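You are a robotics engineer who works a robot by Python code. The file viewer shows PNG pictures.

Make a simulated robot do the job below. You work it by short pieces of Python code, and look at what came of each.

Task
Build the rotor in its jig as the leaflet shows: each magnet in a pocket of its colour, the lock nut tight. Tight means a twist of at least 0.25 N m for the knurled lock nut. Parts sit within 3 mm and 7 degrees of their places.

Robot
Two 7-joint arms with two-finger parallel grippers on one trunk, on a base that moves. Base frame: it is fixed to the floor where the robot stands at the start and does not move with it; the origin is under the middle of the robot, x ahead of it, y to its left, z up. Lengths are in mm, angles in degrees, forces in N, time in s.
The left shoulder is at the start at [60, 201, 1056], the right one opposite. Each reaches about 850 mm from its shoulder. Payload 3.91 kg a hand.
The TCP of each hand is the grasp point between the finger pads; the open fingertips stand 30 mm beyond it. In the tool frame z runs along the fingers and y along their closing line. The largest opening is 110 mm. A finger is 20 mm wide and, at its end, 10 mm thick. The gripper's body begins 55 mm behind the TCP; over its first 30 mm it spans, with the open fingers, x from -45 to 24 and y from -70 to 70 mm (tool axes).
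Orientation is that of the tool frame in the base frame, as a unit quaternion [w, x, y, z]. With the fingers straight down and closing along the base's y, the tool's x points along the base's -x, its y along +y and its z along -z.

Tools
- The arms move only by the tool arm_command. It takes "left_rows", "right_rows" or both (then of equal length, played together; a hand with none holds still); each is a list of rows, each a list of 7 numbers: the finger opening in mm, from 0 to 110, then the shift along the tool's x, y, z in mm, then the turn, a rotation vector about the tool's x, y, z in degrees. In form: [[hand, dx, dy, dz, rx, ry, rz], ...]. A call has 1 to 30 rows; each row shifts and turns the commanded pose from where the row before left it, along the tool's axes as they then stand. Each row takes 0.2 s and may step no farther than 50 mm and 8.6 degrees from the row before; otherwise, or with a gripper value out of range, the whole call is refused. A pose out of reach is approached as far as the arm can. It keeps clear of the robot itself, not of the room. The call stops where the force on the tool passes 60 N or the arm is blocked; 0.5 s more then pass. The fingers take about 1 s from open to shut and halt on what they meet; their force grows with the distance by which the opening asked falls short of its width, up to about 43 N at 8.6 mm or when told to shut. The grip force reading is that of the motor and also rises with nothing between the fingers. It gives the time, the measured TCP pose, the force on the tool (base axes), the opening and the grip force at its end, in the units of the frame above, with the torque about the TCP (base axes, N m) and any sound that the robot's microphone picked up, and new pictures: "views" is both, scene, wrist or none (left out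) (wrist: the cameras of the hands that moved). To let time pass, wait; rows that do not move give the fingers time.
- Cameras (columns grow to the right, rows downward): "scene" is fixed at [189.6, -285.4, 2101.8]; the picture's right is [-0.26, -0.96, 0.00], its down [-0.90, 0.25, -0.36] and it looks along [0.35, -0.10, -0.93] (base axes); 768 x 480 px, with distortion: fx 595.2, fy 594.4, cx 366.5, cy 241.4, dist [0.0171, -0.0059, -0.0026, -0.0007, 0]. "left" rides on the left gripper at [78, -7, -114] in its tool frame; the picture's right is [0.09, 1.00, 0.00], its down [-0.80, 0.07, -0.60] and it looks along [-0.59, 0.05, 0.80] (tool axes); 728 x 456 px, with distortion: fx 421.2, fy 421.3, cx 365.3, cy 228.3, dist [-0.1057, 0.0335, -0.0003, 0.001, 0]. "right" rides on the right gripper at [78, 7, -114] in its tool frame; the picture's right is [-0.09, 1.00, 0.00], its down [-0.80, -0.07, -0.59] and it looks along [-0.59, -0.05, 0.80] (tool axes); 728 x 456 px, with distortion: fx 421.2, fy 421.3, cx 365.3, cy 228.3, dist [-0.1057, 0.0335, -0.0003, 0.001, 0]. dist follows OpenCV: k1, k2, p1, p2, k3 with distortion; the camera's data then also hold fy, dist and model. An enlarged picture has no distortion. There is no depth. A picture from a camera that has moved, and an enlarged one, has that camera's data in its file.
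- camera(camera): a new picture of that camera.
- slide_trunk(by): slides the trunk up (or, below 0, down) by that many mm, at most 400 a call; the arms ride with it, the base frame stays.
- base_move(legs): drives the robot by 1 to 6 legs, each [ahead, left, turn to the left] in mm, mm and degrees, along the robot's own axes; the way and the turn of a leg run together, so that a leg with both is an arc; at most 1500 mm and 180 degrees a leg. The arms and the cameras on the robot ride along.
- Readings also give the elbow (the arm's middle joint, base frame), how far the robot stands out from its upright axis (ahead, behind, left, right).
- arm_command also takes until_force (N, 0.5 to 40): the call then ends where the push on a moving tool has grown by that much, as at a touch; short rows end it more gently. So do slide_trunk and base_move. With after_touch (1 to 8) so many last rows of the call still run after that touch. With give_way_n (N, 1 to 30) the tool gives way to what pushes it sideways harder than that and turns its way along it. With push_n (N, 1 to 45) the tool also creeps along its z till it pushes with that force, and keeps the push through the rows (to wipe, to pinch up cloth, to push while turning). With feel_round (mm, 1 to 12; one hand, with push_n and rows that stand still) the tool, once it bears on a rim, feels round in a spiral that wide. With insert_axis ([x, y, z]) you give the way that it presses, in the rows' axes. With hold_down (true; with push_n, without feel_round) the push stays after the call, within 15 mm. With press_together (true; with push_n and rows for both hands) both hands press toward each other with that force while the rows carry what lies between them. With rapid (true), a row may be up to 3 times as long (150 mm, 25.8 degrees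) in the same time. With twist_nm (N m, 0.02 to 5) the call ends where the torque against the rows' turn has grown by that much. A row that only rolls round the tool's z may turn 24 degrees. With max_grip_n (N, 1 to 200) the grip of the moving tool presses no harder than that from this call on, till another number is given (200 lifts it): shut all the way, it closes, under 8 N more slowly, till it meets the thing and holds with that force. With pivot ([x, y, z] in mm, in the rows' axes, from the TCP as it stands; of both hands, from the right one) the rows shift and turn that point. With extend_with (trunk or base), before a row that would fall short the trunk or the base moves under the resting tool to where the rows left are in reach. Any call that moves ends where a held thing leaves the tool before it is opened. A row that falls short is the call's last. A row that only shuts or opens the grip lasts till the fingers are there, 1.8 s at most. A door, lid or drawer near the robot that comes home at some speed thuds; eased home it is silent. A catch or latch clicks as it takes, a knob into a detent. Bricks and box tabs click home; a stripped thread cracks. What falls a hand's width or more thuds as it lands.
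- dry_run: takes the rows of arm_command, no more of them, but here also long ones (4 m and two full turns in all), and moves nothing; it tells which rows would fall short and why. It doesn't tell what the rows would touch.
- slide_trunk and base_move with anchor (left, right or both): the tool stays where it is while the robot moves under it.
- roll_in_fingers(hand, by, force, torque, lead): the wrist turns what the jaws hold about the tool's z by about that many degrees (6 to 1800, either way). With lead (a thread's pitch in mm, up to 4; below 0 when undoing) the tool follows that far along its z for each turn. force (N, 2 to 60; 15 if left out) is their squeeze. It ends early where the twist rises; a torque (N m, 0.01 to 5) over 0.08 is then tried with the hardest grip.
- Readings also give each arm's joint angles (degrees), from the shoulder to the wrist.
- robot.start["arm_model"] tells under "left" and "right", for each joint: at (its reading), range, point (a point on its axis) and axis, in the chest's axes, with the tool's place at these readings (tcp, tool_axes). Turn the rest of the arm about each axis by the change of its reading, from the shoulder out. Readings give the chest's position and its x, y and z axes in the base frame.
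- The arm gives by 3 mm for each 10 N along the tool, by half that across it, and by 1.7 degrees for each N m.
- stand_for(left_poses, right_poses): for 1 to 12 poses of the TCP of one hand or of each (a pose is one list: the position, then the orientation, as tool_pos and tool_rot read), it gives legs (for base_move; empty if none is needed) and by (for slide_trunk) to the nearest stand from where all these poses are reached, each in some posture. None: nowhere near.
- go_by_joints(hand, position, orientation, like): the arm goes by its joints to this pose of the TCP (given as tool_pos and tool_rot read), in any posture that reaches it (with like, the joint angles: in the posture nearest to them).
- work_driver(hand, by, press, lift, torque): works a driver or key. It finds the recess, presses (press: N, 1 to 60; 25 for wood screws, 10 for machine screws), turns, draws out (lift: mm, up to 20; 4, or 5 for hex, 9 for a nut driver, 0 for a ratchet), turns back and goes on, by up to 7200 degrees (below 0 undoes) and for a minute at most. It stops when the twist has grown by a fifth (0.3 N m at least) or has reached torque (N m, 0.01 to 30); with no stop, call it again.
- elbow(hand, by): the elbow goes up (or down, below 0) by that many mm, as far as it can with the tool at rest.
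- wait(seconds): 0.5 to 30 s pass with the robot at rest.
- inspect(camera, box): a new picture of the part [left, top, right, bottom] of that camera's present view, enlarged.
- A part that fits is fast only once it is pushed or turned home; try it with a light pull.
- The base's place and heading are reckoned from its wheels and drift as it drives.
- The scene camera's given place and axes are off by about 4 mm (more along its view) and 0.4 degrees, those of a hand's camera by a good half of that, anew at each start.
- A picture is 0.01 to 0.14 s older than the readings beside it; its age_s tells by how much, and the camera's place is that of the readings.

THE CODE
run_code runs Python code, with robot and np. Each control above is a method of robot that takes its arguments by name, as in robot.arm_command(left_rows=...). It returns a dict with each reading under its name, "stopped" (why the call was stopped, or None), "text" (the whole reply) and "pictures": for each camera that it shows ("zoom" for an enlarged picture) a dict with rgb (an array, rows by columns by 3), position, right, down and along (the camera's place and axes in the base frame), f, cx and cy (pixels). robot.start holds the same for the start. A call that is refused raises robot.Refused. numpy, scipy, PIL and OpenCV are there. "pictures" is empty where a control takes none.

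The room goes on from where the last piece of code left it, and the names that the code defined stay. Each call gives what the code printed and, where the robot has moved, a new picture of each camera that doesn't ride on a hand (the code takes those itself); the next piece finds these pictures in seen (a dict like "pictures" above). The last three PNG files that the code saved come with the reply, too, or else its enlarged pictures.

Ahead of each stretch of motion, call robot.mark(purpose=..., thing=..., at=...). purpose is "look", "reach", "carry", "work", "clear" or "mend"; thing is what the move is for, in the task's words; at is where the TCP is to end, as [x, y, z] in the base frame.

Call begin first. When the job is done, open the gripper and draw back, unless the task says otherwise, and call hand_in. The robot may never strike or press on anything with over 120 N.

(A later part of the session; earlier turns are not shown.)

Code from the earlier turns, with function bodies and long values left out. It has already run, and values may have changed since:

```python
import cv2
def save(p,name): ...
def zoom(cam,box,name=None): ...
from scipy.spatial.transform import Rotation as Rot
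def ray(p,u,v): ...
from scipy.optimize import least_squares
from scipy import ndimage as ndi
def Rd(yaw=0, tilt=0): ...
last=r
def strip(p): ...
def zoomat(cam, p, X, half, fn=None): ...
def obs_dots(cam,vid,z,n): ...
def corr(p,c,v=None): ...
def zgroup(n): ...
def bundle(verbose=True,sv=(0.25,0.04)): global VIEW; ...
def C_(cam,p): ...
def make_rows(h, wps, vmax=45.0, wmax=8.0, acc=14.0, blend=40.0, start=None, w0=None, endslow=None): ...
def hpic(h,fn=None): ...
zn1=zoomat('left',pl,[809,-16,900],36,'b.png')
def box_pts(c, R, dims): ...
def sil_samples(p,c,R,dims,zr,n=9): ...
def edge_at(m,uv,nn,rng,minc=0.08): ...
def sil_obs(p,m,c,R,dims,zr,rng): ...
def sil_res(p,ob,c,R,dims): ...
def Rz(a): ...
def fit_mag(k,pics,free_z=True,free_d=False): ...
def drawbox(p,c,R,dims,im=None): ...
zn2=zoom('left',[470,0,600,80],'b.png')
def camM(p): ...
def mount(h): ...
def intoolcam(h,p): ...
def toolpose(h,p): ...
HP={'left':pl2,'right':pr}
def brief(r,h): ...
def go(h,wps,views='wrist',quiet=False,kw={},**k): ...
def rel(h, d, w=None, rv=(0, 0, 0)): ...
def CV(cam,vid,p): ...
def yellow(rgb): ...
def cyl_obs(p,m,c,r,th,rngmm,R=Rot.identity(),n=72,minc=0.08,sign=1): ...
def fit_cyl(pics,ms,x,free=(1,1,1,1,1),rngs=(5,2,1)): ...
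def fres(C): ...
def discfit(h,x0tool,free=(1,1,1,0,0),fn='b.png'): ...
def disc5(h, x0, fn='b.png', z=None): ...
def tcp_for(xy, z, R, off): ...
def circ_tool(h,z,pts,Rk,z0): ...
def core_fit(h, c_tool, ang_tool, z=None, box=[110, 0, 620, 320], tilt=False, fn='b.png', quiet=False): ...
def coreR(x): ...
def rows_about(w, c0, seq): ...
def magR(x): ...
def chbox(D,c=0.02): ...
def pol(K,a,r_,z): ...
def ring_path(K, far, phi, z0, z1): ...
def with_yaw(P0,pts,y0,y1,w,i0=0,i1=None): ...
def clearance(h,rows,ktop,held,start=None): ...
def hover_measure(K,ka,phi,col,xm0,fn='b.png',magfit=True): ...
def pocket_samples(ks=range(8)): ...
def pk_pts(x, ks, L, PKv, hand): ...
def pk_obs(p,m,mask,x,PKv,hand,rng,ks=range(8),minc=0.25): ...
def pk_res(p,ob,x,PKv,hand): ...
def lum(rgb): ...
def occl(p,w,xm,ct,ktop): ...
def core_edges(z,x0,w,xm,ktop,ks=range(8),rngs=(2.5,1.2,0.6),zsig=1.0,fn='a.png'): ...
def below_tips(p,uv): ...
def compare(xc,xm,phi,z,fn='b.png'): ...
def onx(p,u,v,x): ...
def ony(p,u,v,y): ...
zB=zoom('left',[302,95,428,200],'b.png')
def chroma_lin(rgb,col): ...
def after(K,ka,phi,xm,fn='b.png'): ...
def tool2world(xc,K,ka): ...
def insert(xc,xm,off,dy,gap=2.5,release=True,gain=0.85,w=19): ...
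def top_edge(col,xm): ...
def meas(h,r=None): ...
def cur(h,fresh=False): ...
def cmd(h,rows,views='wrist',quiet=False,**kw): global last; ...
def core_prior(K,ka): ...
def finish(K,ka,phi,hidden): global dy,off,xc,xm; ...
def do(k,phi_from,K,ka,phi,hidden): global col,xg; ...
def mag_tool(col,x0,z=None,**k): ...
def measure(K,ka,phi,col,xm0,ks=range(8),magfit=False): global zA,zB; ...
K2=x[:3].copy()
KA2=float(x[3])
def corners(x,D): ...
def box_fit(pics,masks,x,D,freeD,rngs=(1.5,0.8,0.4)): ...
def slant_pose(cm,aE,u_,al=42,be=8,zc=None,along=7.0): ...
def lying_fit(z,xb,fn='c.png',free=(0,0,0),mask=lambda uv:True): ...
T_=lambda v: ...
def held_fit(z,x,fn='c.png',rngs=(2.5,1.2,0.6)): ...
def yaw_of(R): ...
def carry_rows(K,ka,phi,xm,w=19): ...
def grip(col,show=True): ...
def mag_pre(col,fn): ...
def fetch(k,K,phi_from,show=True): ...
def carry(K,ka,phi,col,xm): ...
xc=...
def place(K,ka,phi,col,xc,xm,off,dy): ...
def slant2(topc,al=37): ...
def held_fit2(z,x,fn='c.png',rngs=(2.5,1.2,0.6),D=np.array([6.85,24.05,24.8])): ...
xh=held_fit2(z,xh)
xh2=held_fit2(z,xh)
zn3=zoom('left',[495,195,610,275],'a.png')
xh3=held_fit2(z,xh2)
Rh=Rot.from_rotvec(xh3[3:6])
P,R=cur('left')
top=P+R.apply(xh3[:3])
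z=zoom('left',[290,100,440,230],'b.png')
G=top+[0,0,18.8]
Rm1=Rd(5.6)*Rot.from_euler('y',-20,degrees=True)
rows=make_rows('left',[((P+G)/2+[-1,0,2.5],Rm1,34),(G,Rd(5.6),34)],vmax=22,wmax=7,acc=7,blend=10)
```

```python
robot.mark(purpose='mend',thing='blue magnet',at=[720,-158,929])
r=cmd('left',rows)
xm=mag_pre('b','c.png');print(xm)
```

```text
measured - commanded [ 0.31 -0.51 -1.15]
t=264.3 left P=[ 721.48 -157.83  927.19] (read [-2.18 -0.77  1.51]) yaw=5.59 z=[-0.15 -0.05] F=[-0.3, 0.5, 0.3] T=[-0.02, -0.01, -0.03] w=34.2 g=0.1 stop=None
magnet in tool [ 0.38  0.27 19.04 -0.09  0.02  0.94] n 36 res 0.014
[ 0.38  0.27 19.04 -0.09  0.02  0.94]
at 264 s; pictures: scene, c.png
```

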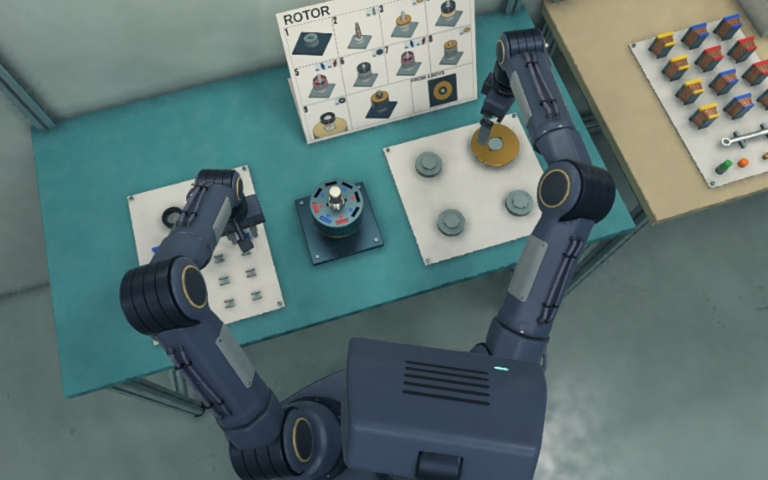

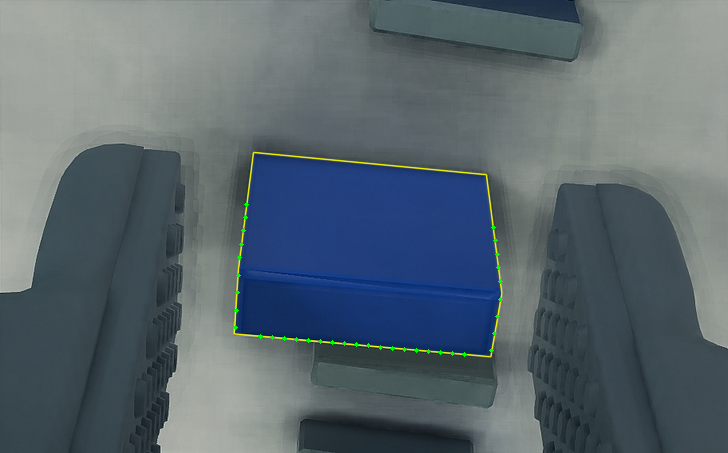

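```python
col,xg=grip('b')
ok=finish(K2,KA2,45,True);print(ok)
```

```text
magnet in tool [ 0.38  0.27 19.04 -0.09  0.02  0.96] n 36 res 0.016
   measured - commanded [ 0.24 -0.36  0.36]
t=265.3 left P=[ 721.55 -157.57  928.95] (read [-2.25 -1.33  0.25]) yaw=5.62 z=[-0.26 -0.04] F=[0.0, -0.7, -0.1] T=[-0.02, -0.02, 0.0] w=22.7 g=42.7 stop=None
magnet in tool [ 0.01 -0.14 18.96 -0.01  0.    0.89] n 18 res 0.014
   measured - commanded [ 0.39  0.6  -0.93]
t=268.4 left P=[ 735.11 -331.68 1039.56] (read [0.09 1.28 0.84]) yaw=45.20 z=[-0.11  0.24] F=[-0.4, 0.0, -0.7] T=[0.0, 0.02, 0.04] w=22.7 g=42.4 stop=None
core in tool [  43.9    -0.37   48.41 -135.22    0.29    0.09] prior diff [-0.91  0.16  0.84 -0.04] sd [0.05 0.04 0.1  0.06] n 134 res 0.015
pocket [-0.15 -0.2  48.48] magnet bottom [ 0.01 -0.13 43.56] offset [-0.15 -0.07  4.93] dyaw -1.11
magnet in tool [ 0.02 -0.14 18.96 -0.01  0.    0.9 ] n 16 res 0.009
   measured - commanded [-0.89  0.45  1.3 ]
t=269.9 left P=[ 734.35 -330.34 1025.8 ] (read [-0.45 -1.16  0.2 ]) yaw=46.11 z=[-0.11  0.37] F=[-0.7, 1.4, -0.3] T=[0.03, 0.05, -0.03] w=22.7 g=42.5 stop=None
   measured - commanded [ 0.64 -0.5   0.66]
t=270.7 left P=[ 736.56 -332.26 1024.84] (read [-2.16  0.96  1.36]) yaw=45.95 z=[0.06 0.18] F=[-0.4, 0.2, 0.0] T=[-0.01, 0.01, -0.02] w=33.8 g=0.0 stop=None
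core in tool [  44.4     1.2    33.01 -134.44    0.05    0.12] prior diff [-0.08  0.21 -0.11  0.01] sd [0.05 0.04 0.09 0.06] n 140 res 0.013
after release: pocket - magnet place [0.35 0.91] tip gap 3.0983949271107605
True
at 271 s; pictures: scene, c.png, a.png, b.png
```

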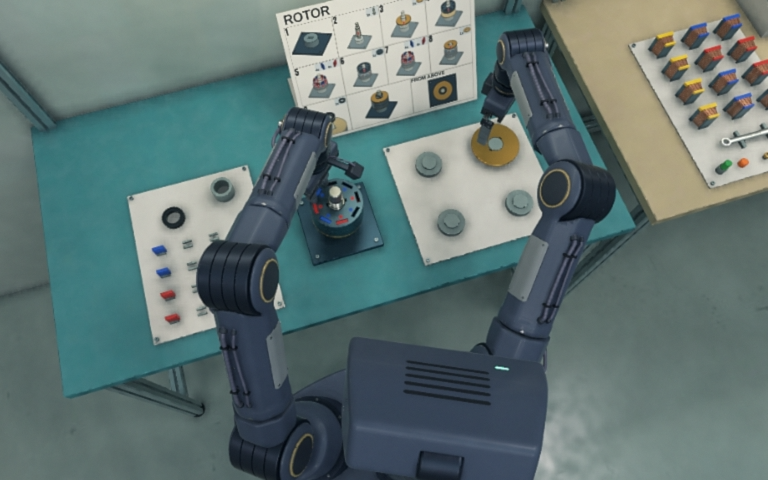

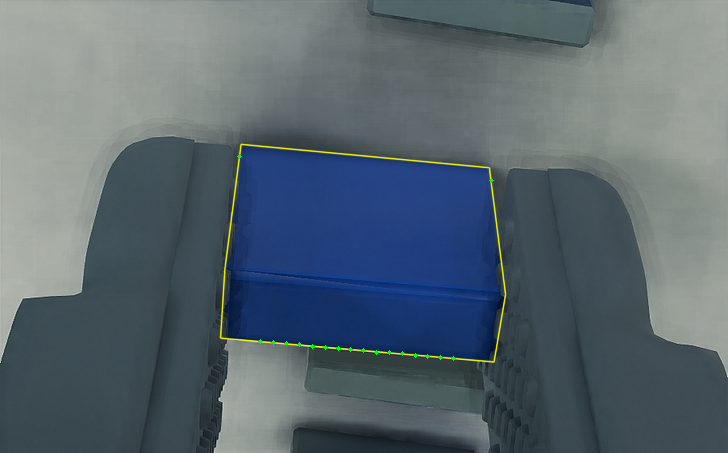

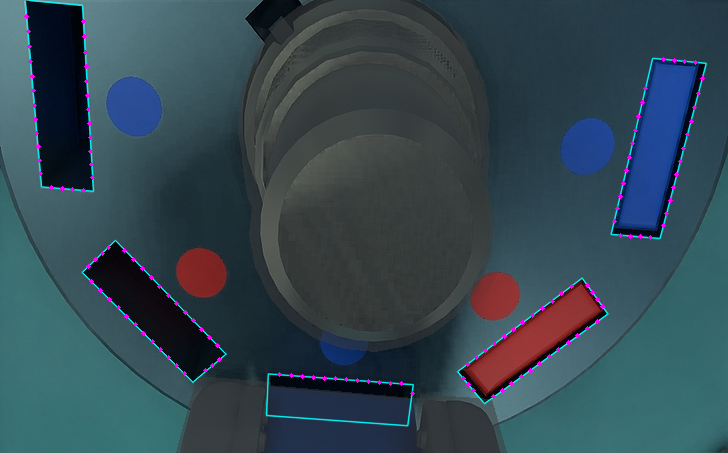

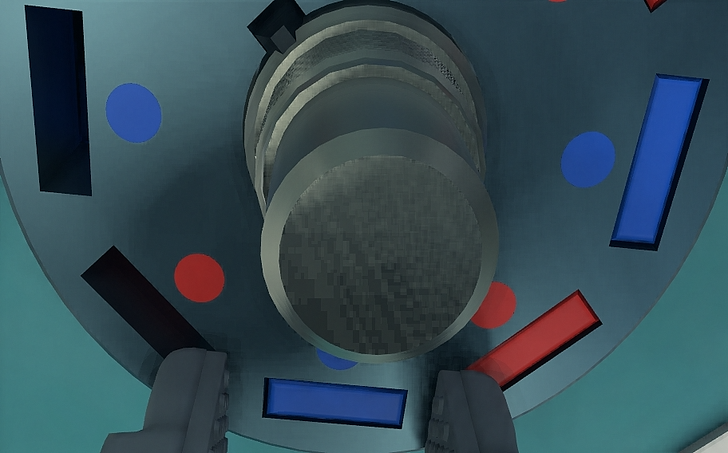

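```python
ok=do(8,45,K2,KA2,0,True);print(ok)
```

```text
measured - commanded [ 0.28 -1.07 -0.52]
t=274.8 left P=[636.55  20.14 928.36] (read [-0.75 -0.24  1.04]) yaw=1.58 z=[ 0.28 -0.16] F=[-0.2, 0.2, 0.2] T=[-0.01, 0.0, 0.02] w=33.8 g=0.2 stop=None
magnet in tool [ 0.05  0.63 18.31 -0.12  0.04  0.29] n 36 res 0.024
   measured - commanded [ 0.33 -0.07 -1.12]
t=275.8 left P=[636.63  20.29 927.79] (read [-0.63  0.71  0.61]) yaw=1.58 z=[ 0.23 -0.13] F=[0.6, -0.5, -0.2] T=[0.02, -0.03, -0.01] w=22.8 g=34.1 stop=None
magnet in tool [ 0.16 -0.11 18.08 -0.01  0.    0.29] n 18 res 0.019
   measured - commanded [-0.63 -0.1  -0.28]
t=280.5 left P=[ 747.99 -362.62 1039.31] (read [-1.19 -0.38  0.89]) yaw=0.62 z=[-0.02  0.22] F=[-0.5, 0.1, -0.6] T=[0.01, -0.01, 0.02] w=22.8 g=34.7 stop=None
core in tool [  43.82    1.67   47.88 -179.78    0.18   -0.  ] prior diff [ 0.28  1.54  0.43 -0.01] sd [0.05 0.04 0.1  0.06] n 135 res 0.015
pocket [-0.23  1.5  47.88] magnet bottom [ 0.16 -0.11 42.68] offset [-0.4   1.61  5.19] dyaw -0.08
magnet in tool [ 0.09 -0.11 18.08 -0.01  0.    0.24] n 16 res 0.011
core in tool [  43.83   -0.31   45.36 -179.77    0.19   -0.02] prior diff [0.43 0.71 0.23 0.03] sd [0.05 0.04 0.1  0.06] n 131 res 0.018
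pocket [-0.22 -0.49 45.35] magnet bottom [ 0.16 -0.11 42.68] offset [-0.38 -0.38  2.66] dyaw -0.07
   measured - commanded [ 0.82 -0.33  0.09]
t=282.9 left P=[ 749.25 -362.04 1024.43] (read [-0.35 -0.16  0.67]) yaw=0.64 z=[0.02 0.1 ] F=[0.5, -0.6, -0.9] T=[-0.05, 0.01, 0.0] w=22.8 g=35.1 stop=None
   measured - commanded [-0.33  0.65  0.64]
t=283.7 left P=[ 748.86 -361.61 1025.38] (read [-1.56  0.81 -0.08]) yaw=0.69 z=[-0.18  0.13] F=[-0.3, 0.4, 0.7] T=[0.0, -0.01, -0.02] w=33.5 g=0.1 stop=None
core in tool [  44.34   -1.27   32.47 -179.78    0.14   -0.01] prior diff [ 0.15  0.1  -0.63 -0.05] sd [0.05 0.04 0.09 0.06] n 140 res 0.017
after release: pocket - magnet place [ 0.13 -1.32] tip gap 2.46372875427744
True
at 284 s; pictures: scene, c.png, a.png, b.png
```

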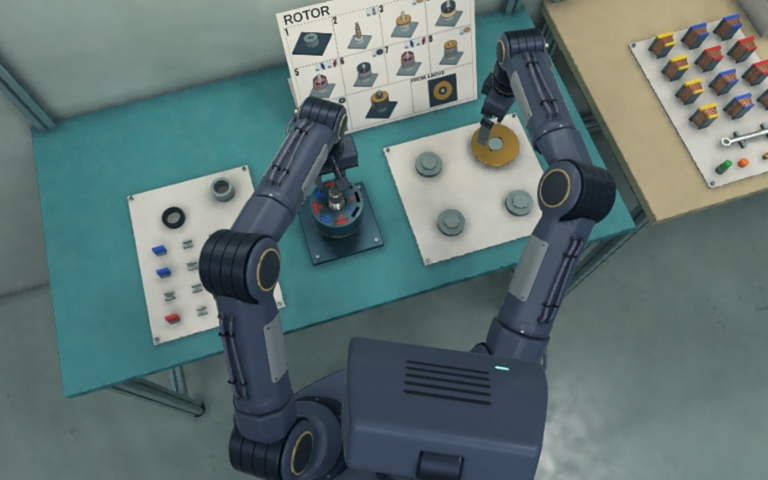

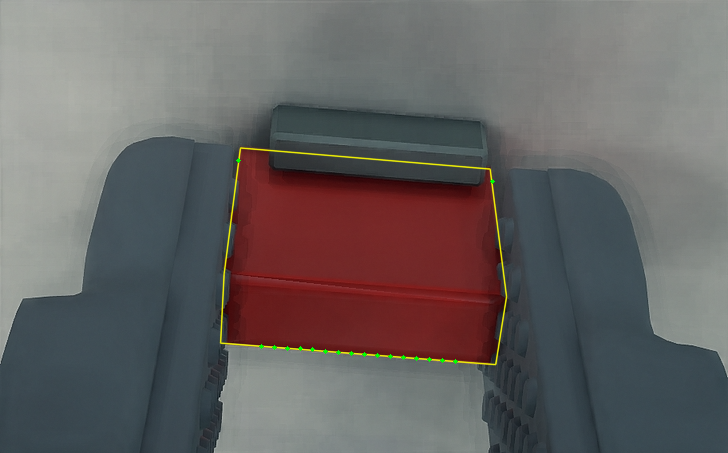

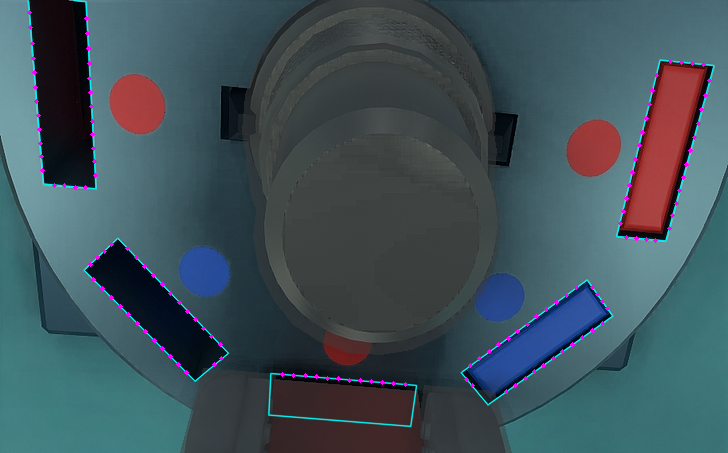

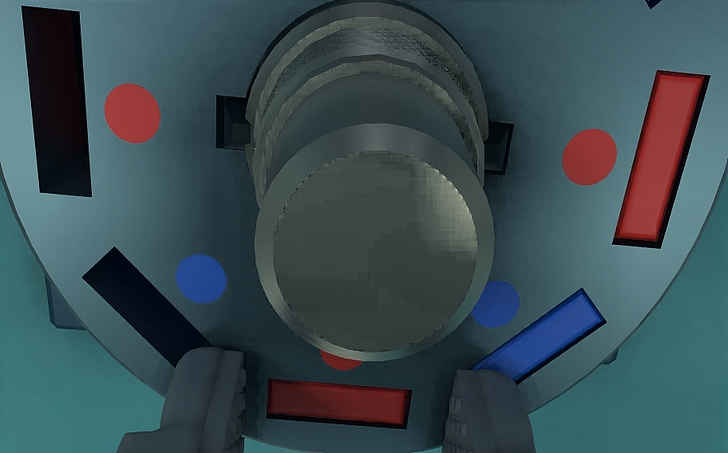

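```python
ok=do(0,0,K2,KA2,-45,True);print(ok)
```

```text
measured - commanded [-0.68  0.14 -1.37]
t=287.9 left P=[740.21  24.38 928.07] (read [-2.01 -0.98 -0.07]) yaw=1.15 z=[ 0.29 -0.14] F=[0.4, -0.3, 1.1] T=[-0.02, -0.01, 0.02] w=33.5 g=0.1 stop=None
magnet in tool [-0.35 -1.01 17.75 -0.08  0.04 -0.07] n 36 res 0.013
   measured - commanded [ 0.58 -0.38 -0.37]
t=289.1 left P=[740.41  23.02 928.61] (read [-0.31 -1.02 -0.11]) yaw=1.14 z=[ 0.23 -0.07] F=[-0.7, 0.7, 0.4] T=[-0.02, -0.03, 0.0] w=22.9 g=34.2 stop=None
magnet in tool [ 0.81 -0.12 17.79 -0.01 -0.    0.09] n 18 res 0.012
   measured - commanded [ 1.42 -1.12  0.52]
t=294.2 left P=[ 737.03 -395.67 1039.13] (read [0.27 0.07 2.27]) yaw=-44.39 z=[-0.03 -0.18] F=[0.0, 0.0, -1.2] T=[0.02, 0.0, 0.01] w=22.9 g=34.6 stop=None
core in tool [ 47.3   -0.19  47.75 135.23  -0.13   0.14] prior diff [ 0.58 -0.3  -0.1   0.  ] sd [0.05 0.04 0.1  0.06] n 138 res 0.017
pocket [ 3.25 -0.37 47.85] magnet bottom [ 0.81 -0.12 42.39] offset [ 2.44 -0.25  5.46] dyaw 0.14
magnet in tool [ 0.83 -0.12 17.79 -0.01 -0.    0.09] n 16 res 0.018
core in tool [ 44.71  -0.55  45.73 135.25  -0.11   0.23] prior diff [ 0.14 -0.38  0.16  0.06] sd [0.06 0.04 0.1  0.06] n 134 res 0.015
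pocket [ 0.66 -0.75 45.91] magnet bottom [ 0.81 -0.12 42.39] offset [-0.16 -0.63  3.52] dyaw 0.16
   measured - commanded [0.88 0.22 0.66]
t=296.5 left P=[ 736.07 -394.12 1024.64] (read [-1.07  0.32  0.06]) yaw=-44.75 z=[ 0.04 -0.22] F=[0.0, -1.1, -0.9] T=[-0.02, -0.02, -0.01] w=22.9 g=34.7 stop=None
   measured - commanded [0.66 1.52 1.15]
t=297.3 left P=[ 735.68 -392.84 1025.79] (read [-0.38  0.44 -0.99]) yaw=-44.80 z=[-0.03 -0.26] F=[0.7, 0.3, 0.3] T=[0.02, -0.01, -0.02] w=33.9 g=0.1 stop=None
core in tool [ 43.27  -0.47  32.33 134.79  -0.14   0.25] prior diff [-0.17  0.73 -0.5  -0.05] sd [0.05 0.04 0.09 0.05] n 139 res 0.012
after release: pocket - magnet place [-1.59 -0.19] tip gap 2.5177310317611514
True
at 297 s; pictures: scene, c.png, a.png, b.png
```

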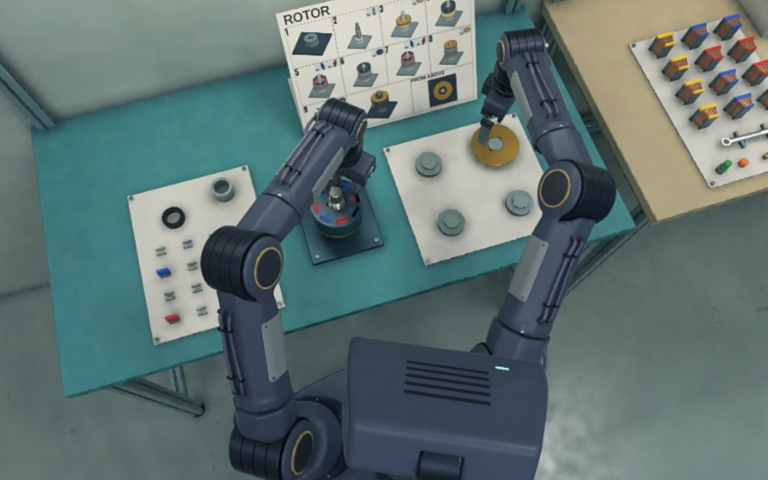

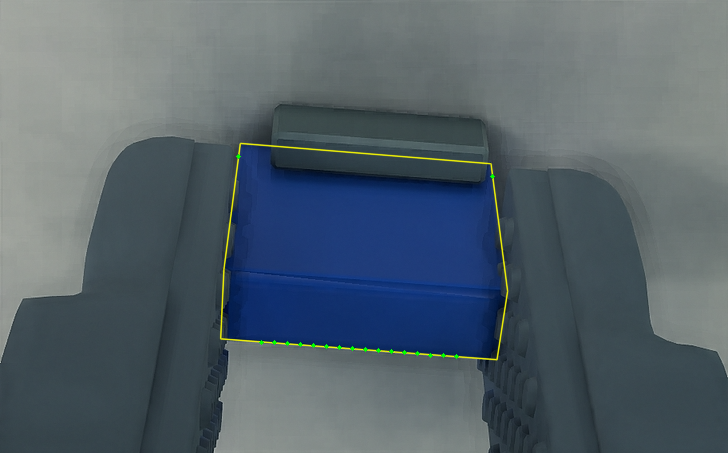

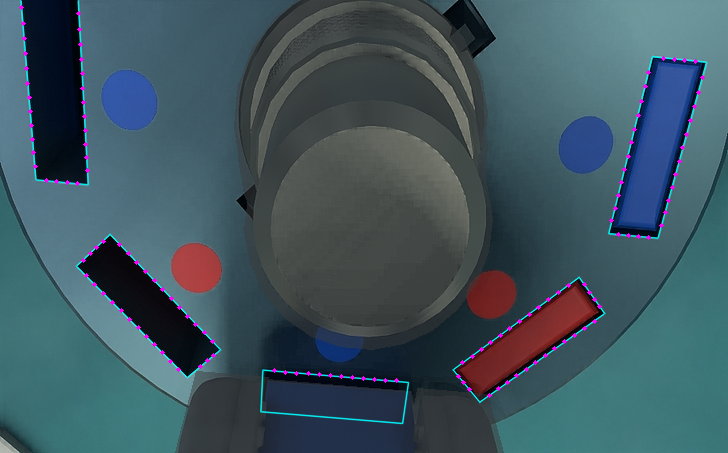

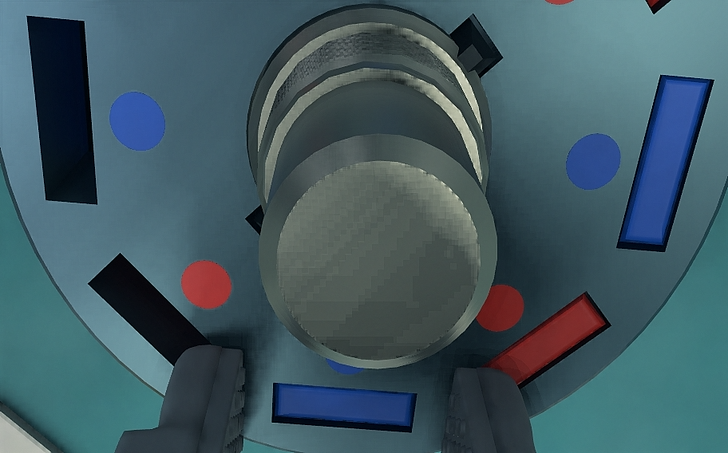

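```python
ok=do(12,-45,K2,KA2,270,True);print(ok)
```

```text
measured - commanded [-0.04  0.7   0.  ]
t=301.9 left P=[584.1   20.42 929.21] (read [-0.5   0.08  0.39]) yaw=1.26 z=[-0.02  0.2 ] F=[0.2, 0.2, -1.0] T=[0.0, 0.0, -0.01] w=33.9 g=0.1 stop=None
magnet in tool [-0.27 -1.15 18.91  0.07  0.02  0.01] n 36 res 0.014
   measured - commanded [-0.03  0.34  0.14]
t=302.8 left P=[584.34  18.89 929.27] (read [-0.94  0.81  0.53]) yaw=1.19 z=[-0.05  0.29] F=[0.5, 0.8, 1.5] T=[0.03, 0.0, -0.02] w=22.9 g=34.6 stop=None
magnet in tool [-0.25 -0.27 18.88 -0.    0.    0.04] n 18 res 0.009
   measured - commanded [0.54 0.3  1.87]
t=308.2 left P=[ 705.6  -406.48 1042.41] (read [-1.9  -0.02  0.59]) yaw=-89.41 z=[0.3  0.02] F=[-0.9, 0.6, 0.1] T=[0.04, 0.0, 0.01] w=22.5 g=42.5 stop=None
core in tool [44.54 -0.76 49.53 90.23  0.3   0.06] prior diff [ 1.02 -0.15 -0.8  -0.01] sd [0.05 0.04 0.1  0.06] n 138 res 0.015
pocket [ 0.49 -0.93 49.58] magnet bottom [-0.25 -0.26 43.48] offset [ 0.74 -0.67  6.1 ] dyaw 0.19
magnet in tool [ 0.76 -0.27 18.88 -0.01  0.    0.09] n 16 res 0.007
Traceback (most recent call last):
  File "code149", line 1, in <module>
    ok=do(12,-45,K2,KA2,270,True);print(ok)
  File "code96", line 50, in do
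    col,xg=fetch(k,K,phi_from,show=False);return finish(K,ka,phi,hidden)
                                                 ~~~~~~^^^^^^^^^^^^^^^^^
  File "code96", line 43, in finish
    assert abs(x_[0]-xg[0])<0.35,'magnet moved in the grip'
           ^^^^^^^^^^^^^^^^^^^^^
AssertionError: magnet moved in the grip
at 308 s; pictures: scene, c.png, a.png, b.png
```

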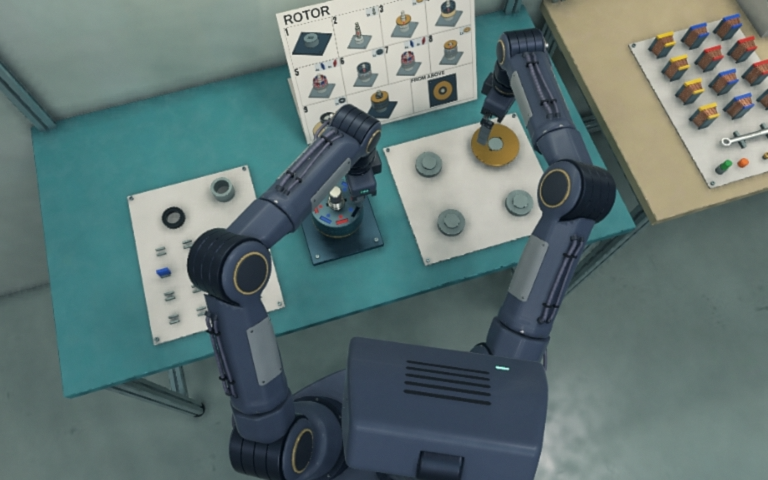

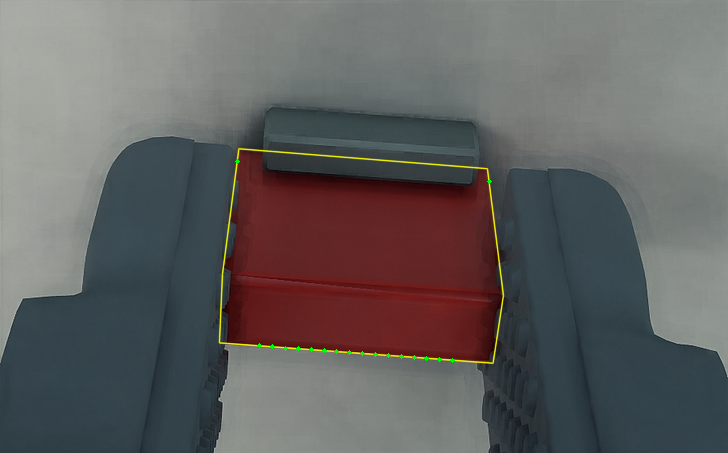

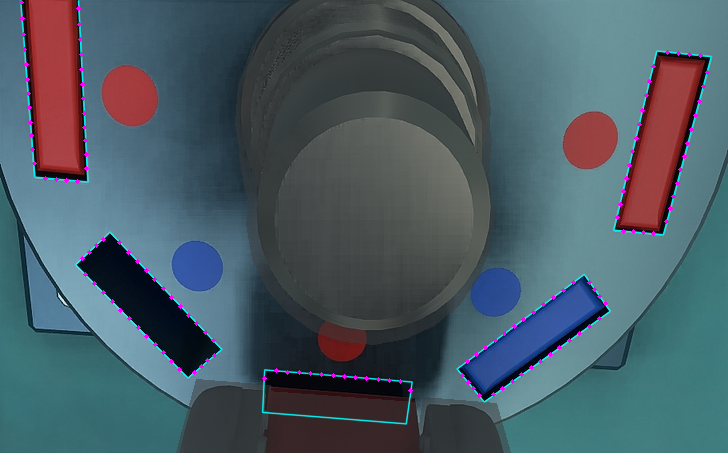

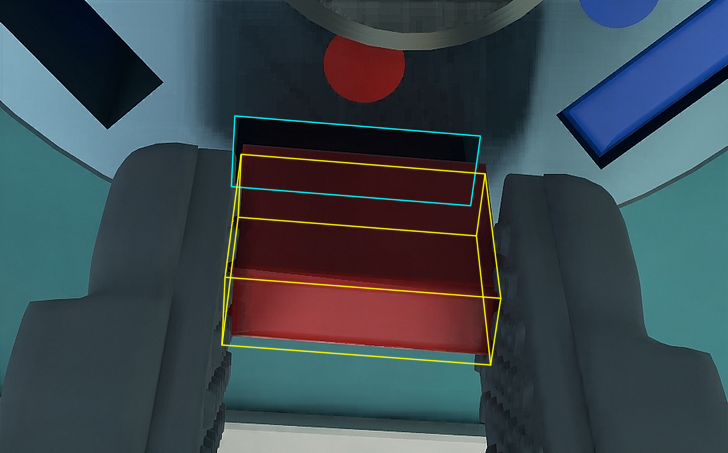

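```python
for x0 in ([0.76,-0.27,18.88,0,0,0],[-0.25,-0.27,20.3,0,0,0]):
    xm=mag_tool(col,x0,z=zB,fn='c.png',valid=below_tips,sig=(3,1,3,0.2,0.1,0.3))
```

```text
magnet in tool [ 0.65 -0.23 19.08 -0.01  0.04  0.05] n 37 res 0.014
magnet in tool [ 0.62 -0.23 19.12 -0.01  0.05  0.05] n 37 res 0.015
at 308 s; pictures: c.png
```

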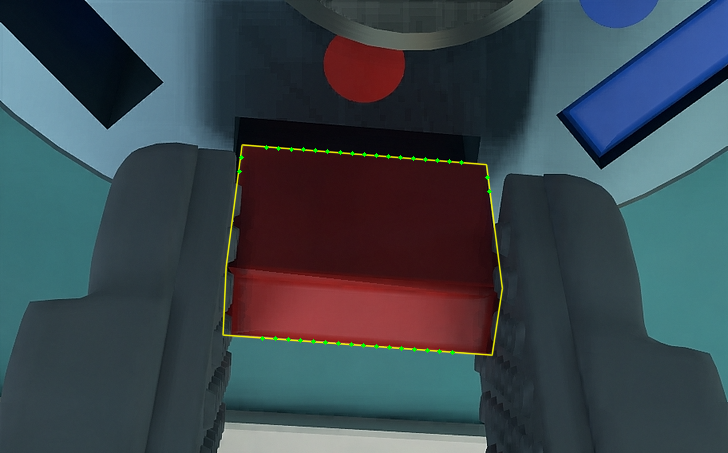

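```python
off,dy=compare(xc,xm,270,zB)
ok=place(K2,KA2,270,col,xc,xm,off,dy);print(ok)
```

```text
pocket [ 0.49 -0.93 49.58] magnet bottom [ 0.64 -0.22 43.72] offset [-0.15 -0.71  5.86] dyaw 0.18
core in tool [44.03  0.24 46.68 90.23  0.28  0.1 ] prior diff [-0.15  0.08  0.53 -0.02] sd [0.05 0.04 0.09 0.06] n 131 res 0.016
pocket [-0.02  0.06 46.76] magnet bottom [ 0.64 -0.22 43.72] offset [-0.66  0.29  3.04] dyaw 0.18
   measured - commanded [ 0.05  0.31 -0.2 ]
t=310.6 left P=[ 703.84 -408.49 1023.99] (read [0.46 2.79 0.01]) yaw=-89.88 z=[0.19 0.1 ] F=[0.0, 0.5, -0.4] T=[0.03, 0.03, 0.01] w=22.5 g=42.8 stop=None
   measured - commanded [-0.34 -0.32  0.21]
t=311.6 left P=[ 704.39 -408.52 1024.03] (read [-1.39  1.72  0.67]) yaw=-89.89 z=[0.12 0.14] F=[0.3, -0.7, -0.4] T=[-0.05, 0.01, 0.01] w=33.6 g=0.0 stop=None
core in tool [44.86  0.72 31.87 89.71  0.12  0.  ] prior diff [ 0.26  0.55 -0.24 -0.04] sd [0.05 0.04 0.09 0.06] n 141 res 0.013
after release: pocket - magnet place [0.19 1.17] tip gap 1.8688805179036834
True
at 312 s; pictures: scene, a.png, b.png
```

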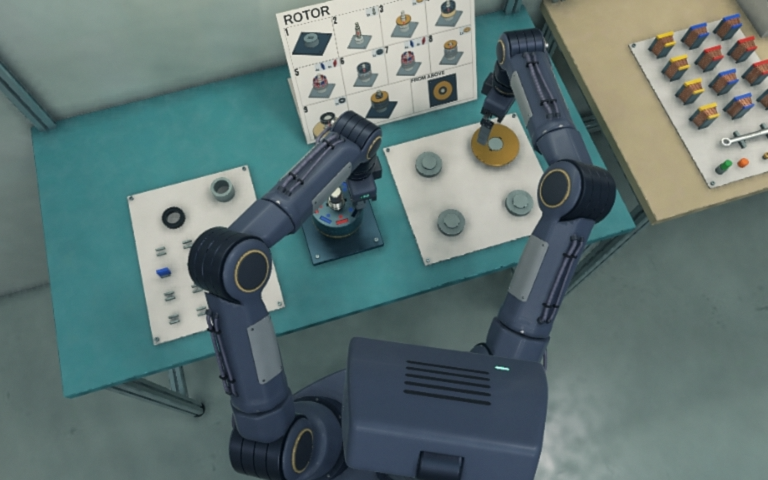

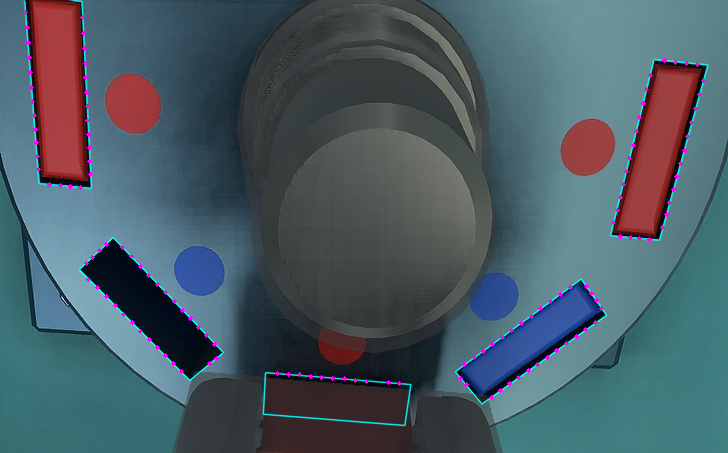

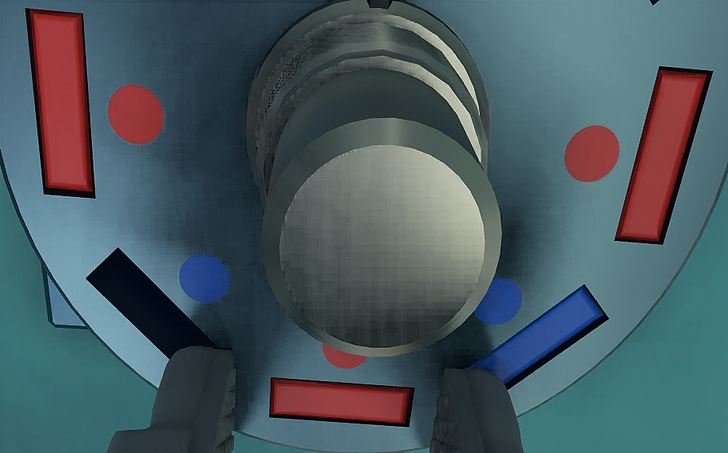

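```python
ok=do(4,270,K2,KA2,225,False);print(ok)
```

```text
measured - commanded [-0.26  1.18 -0.43]
t=316.1 left P=[688.37  23.1  928.64] (read [-1.47  1.    0.66]) yaw=1.16 z=[-0.24 -0.23] F=[0.2, -0.5, 0.6] T=[-0.01, 0.03, -0.01] w=33.6 g=0.0 stop=None
magnet in tool [-1.04 -0.73 18.31 -0.06  0.02 -0.02] n 36 res 0.012
   measured - commanded [-0.54 -0.89 -0.13]
t=317.1 left P=[687.91  21.29 928.65] (read [-1.31  1.31  0.95]) yaw=1.11 z=[ 0.13 -0.21] F=[0.7, -0.7, -0.3] T=[-0.01, 0.0, -0.01] w=22.9 g=35.5 stop=None
magnet in tool [-1.18 -0.   18.31 -0.   -0.    0.07] n 16 res 0.007
   measured - commanded [ 0.33 -2.67 -0.9 ]
t=321.6 left P=[ 673.36 -398.01 1040.02] (read [-1.96  0.31 -1.32]) yaw=45.36 z=[ 0.2  -0.15] F=[-0.4, -0.7, -0.5] T=[-0.04, -0.04, 0.0] w=22.9 g=34.9 stop=None
core in tool [ -46.46    1.85   46.64 -134.94   -0.23   -0.01] prior diff [ 0.45 -0.44 -0.35  0.05] sd [0.16 0.07 0.36 0.16] n 34 res 0.01
pocket [-2.41  1.9  46.64] magnet bottom [-1.18  0.   42.91] offset [-1.22  1.9   3.73] dyaw -0.00
magnet in tool [-1.21 -0.   18.31 -0.   -0.    0.04] n 16 res 0.01
magnet in tool [-1.2  -0.   18.29  0.01  0.34 -0.05] n 33 res 0.012
pocket [-2.41  1.9  46.64] magnet bottom [-1.06 -0.01 42.89] offset [-1.35  1.91  3.75] dyaw 0.11
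core in tool [ -44.61   -0.85   45.98 -134.98   -0.2     0.05] prior diff [-0.74 -0.78 -0.35 -0.  ] sd [0.15 0.06 0.3  0.1 ] n 48 res 0.01
pocket [-0.56 -0.83 45.93] magnet bottom [-1.06 -0.01 42.89] offset [ 0.5  -0.82  3.05] dyaw 0.07
   measured - commanded [-0.63  0.21  0.27]
t=324.5 left P=[ 671.8  -394.4  1025.42] (read [-0.4  -0.8   0.68]) yaw=45.45 z=[ 0.11 -0.08] F=[-1.8, -1.4, 0.8] T=[-0.03, 0.0, -0.03] w=22.9 g=34.8 stop=None
   measured - commanded [1.84 1.44 0.06]
t=325.3 left P=[ 674.78 -393.64 1024.29] (read [-1.68  0.24  2.61]) yaw=45.42 z=[ 0.04 -0.13] F=[0.8, 0.2, -0.2] T=[-0.01, 0.0, 0.02] w=33.6 g=0.0 stop=None
core in tool [ -44.04   -0.18   33.   -135.     -0.12   -0.06] prior diff [-1.29 -0.43 -0.2   0.01] sd [0.33 0.19 0.62 0.23] n 32 res 0.008
after release: pocket - magnet place [ 1.22 -0.18] tip gap 3.0451834586740247
True
at 325 s; pictures: scene, c.png, a.png, b.png
```

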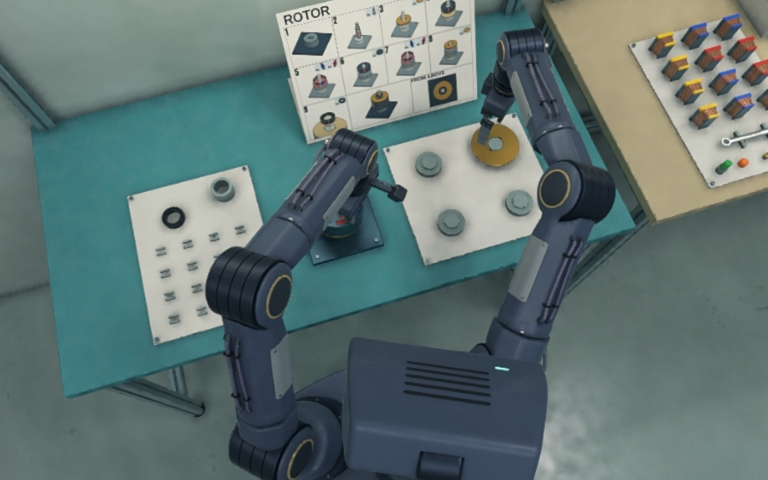

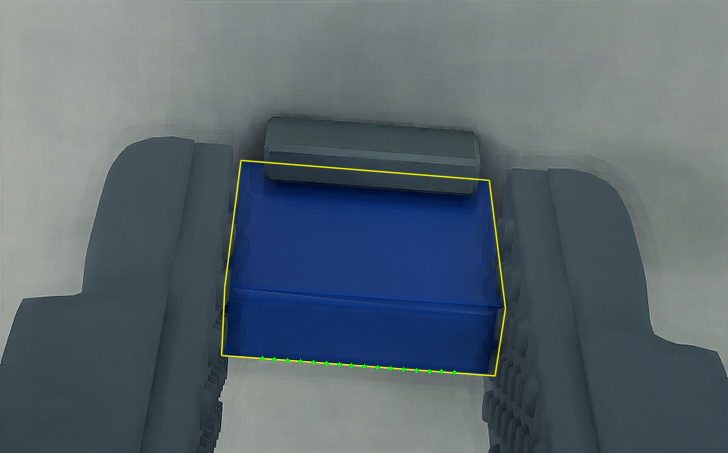

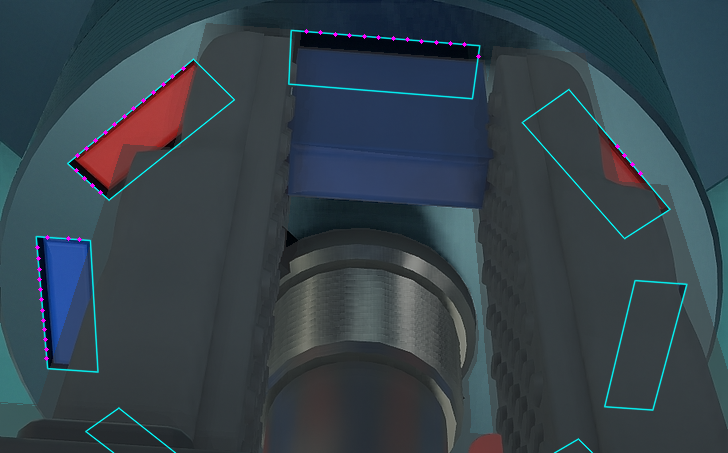

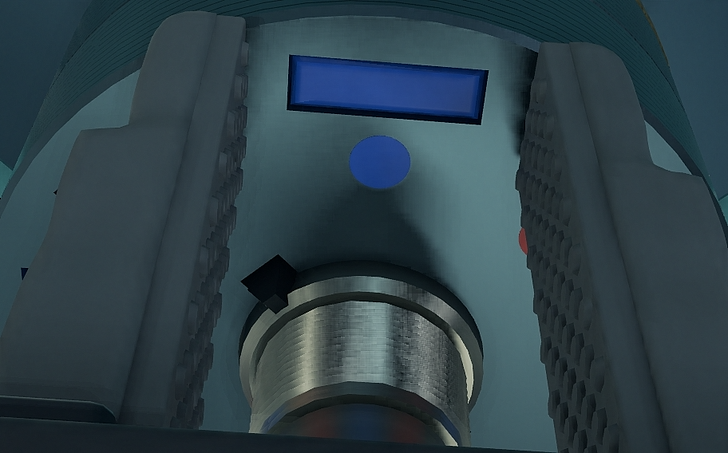

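```python
save(zn1,'a.png');save(zn2,'b.png');zs=zoomat('scene',seen['scene'],[809,-15,892],50,'c.png')
```

```text
at 325 s; pictures: a.png, b.png, c.png
```

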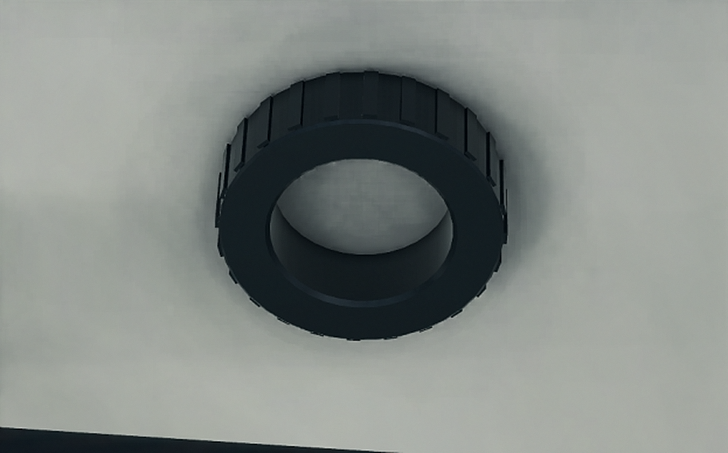

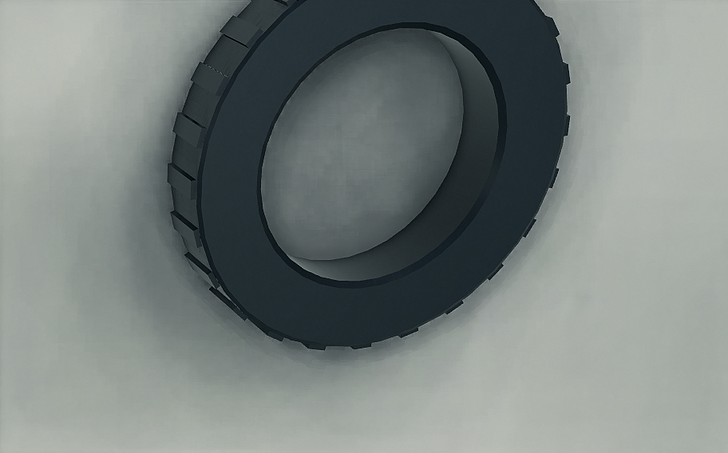

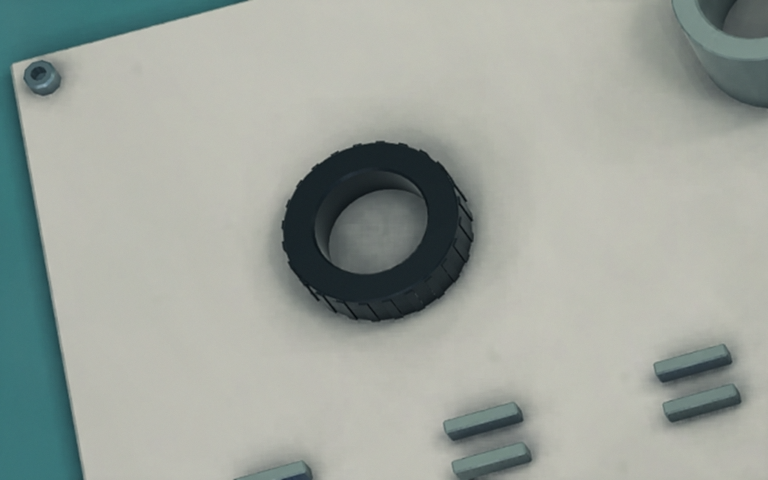

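```python
def rays(p,uv):
    o=[ray(p,*q) for q in uv];return np.array([a for a,b in o]),np.array([b for a,b in o])
def nut_contours(z,seed=None,thr=None):
    g=ndi.gaussian_filter(z['rgb'].astype(float).mean(2),1.0);thr=thr or 75
    m=g<thr;lab,n=ndi.label(ndi.binary_opening(m,iterations=1))
    k=lab[seed[1],seed[0]] if seed else 1+np.argmax(ndi.sum(m,lab,range(1,n+1)))
    cs,hi=cv2.findContours((lab==k).astype(np.uint8),cv2.RETR_CCOMP,cv2.CHAIN_APPROX_NONE)
    cs=sorted(cs,key=len,reverse=True);H,W=g.shape
    f=lambda c:np.array([q for q in c[::6,0].astype(float) if 3<q[0]<W-4 and 3<q[1]<H-4])
    return f(cs[0]),(f(cs[1]) if len(cs)>1 and len(cs[1])>150 else None)
def rad(O,D,c,zs):
    t=(zs[None,:]-O[:,2:3])/D[:,2:3];X=O[:,None,:2]+t[:,:,None]*D[:,None,:2];return np.linalg.norm(X-c,axis=2)
obs=[]
for z,cam,seed,thr in((zn1,'left',(240,230),70),(zn2,'left',(230,170),70),(zn3,'left',(300,220),75),(zs,'scene',(300,230),100)):
    p=C_(cam,z);co,ci=nut_contours(z,seed,thr)
    if z is zn3:co=co[co[:,1]<352]
    obs.append((rays(p,co),rays(p,ci) if ci is not None else None))
def res(x):
    Ro,Ri,H=x[:3];o=[]
    for k,(a,b) in enumerate(obs):
        c=x[3+2*k:5+2*k];zs_=np.linspace(885.3+0.3,885.3+H-0.3,25)
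        o.append(rad(*a,c,zs_).min(1)-Ro)
        if b is not None:o.append(rad(*b,c,zs_).max(1)-Ri)
    return np.concatenate(o)
s=least_squares(res,[24.5,15.5,13]+[809,-15]*4,loss='cauchy',f_scale=0.3);print(s.x,np.median(np.abs(s.fun)))
```

```text
[ 24.11  15.37  14.2  811.07 -16.17 810.03 -17.1  810.62 -15.19 809.33 -16.38] 0.2283965027540802
at 325 s; pictures: none, as the robot has not moved
```

```python
NC=np.array([810.4,-16.2]);print([ (j['range']) for j in robot.start['arm_model']['left']['joints']] if 'joints' in robot.start['arm_model']['left'] else robot.start['arm_model']['left'])
print({k:v for k,v in last.items() if 'joint' in k or 'elbow' in k})
P,R=cur('left')
wps=[(P+[-3,-3,66],Rd(45.4),36,30),(np.r_[NC-[22,62],1062],Rd(18),60),(np.r_[NC,1000],Rd(12),64,30),(np.r_[NC,945],Rd(12),64,20)]
rows=make_rows('left',wps,blend=22)
print(len(rows),clearance('left',rows[1:],K2[2],False,start=(P+R.apply(rows[0][1:4]),R*Rot.from_rotvec(np.radians(rows[0][4:])))))
print(robot.dry_run(left_rows=rows)['text'][:300])
```

```text
{'at': [6.96, -9.03, 7.87, 88.59, -19.13, 100.08, -2.61], 'range': [[-129.0, 129.0], [-84.0, 118.0], [-147.0, 147.0], [2.0, 152.0], [-164.0, 164.0], [-115.0, 115.0], [-172.0, 172.0]], 'point': [[59.2, 146.1, -150.9], [59.1, 201.3, 0.3], [43.2, 233.8, 95.0], [6.2, 309.7, 316.0], [104.3, 314.2, 333.6], [313.0, 323.7, 370.9], [313.0, 323.7, 300.9]], 'axis': [[-0.0008, 0.3428, 0.9394], [-0.1208, 0.9325, -0.3404], [0.1566, -0.3207, -0.9342], [0.0145, 0.9465, -0.3225], [-0.9834, -0.0449, -0.1758], [-0.0456, 0.999, 0.0], [-0.0008, -0.0001, 1.0]], 'slides': [False, False, False, False, False, False, False], 'tcp': [313.1, 323.7, 165.9], 'tool_axes': [[-1.0, 0.0, -0.0008], [0.0, 1.0, 0.0001], [0.0008, 0.0001, -1.0]]}
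{'left_joint angles': [-39.3, 42.8, -4.7, 79.8, -13.8, 69.8, 87.3], 'left_elbow': [452.7, -194.2, 1339.7], 'right_joint angles': [19.8, 44.2, 14.4, 51.3, -29.9, 82.8, -49.2], 'right_elbow': [494.7, -703.1, 1256.1], "left joints allow a turn about the tool's z of": [290.0, -130.0]}
18 [11.5 20.1]
every row is in reach
at 325 s; pictures: scene
```

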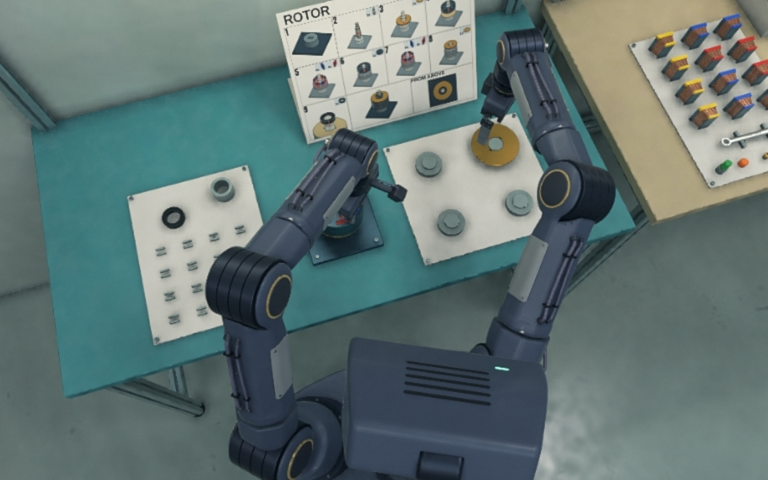

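```python
robot.mark(purpose='reach',thing='lock nut',at=[810,-16,917])
r=cmd('left',rows)
zn4=zoomat('left',HP['left'],np.r_[NC,893],45,'a.png')
zc=zoomat('scene',robot.camera(camera='scene')['pictures']['scene'],[704,-363,992],70,'b.png')
zl=zoom('scene',[270,0,490,150],'c.png')
```

```text
measured - commanded [-0.82  0.83 -0.14]
t=329.4 left P=[809.86 -14.84 945.21] (read [-0.56 -1.06 -0.71]) yaw=11.98 z=[ 0.04 -0.34] F=[0.4, 0.2, 0.5] T=[0.01, 0.03, -0.01] w=64.1 g=0.2 stop=None
at 329 s; pictures: scene, a.png, b.png, c.png
```

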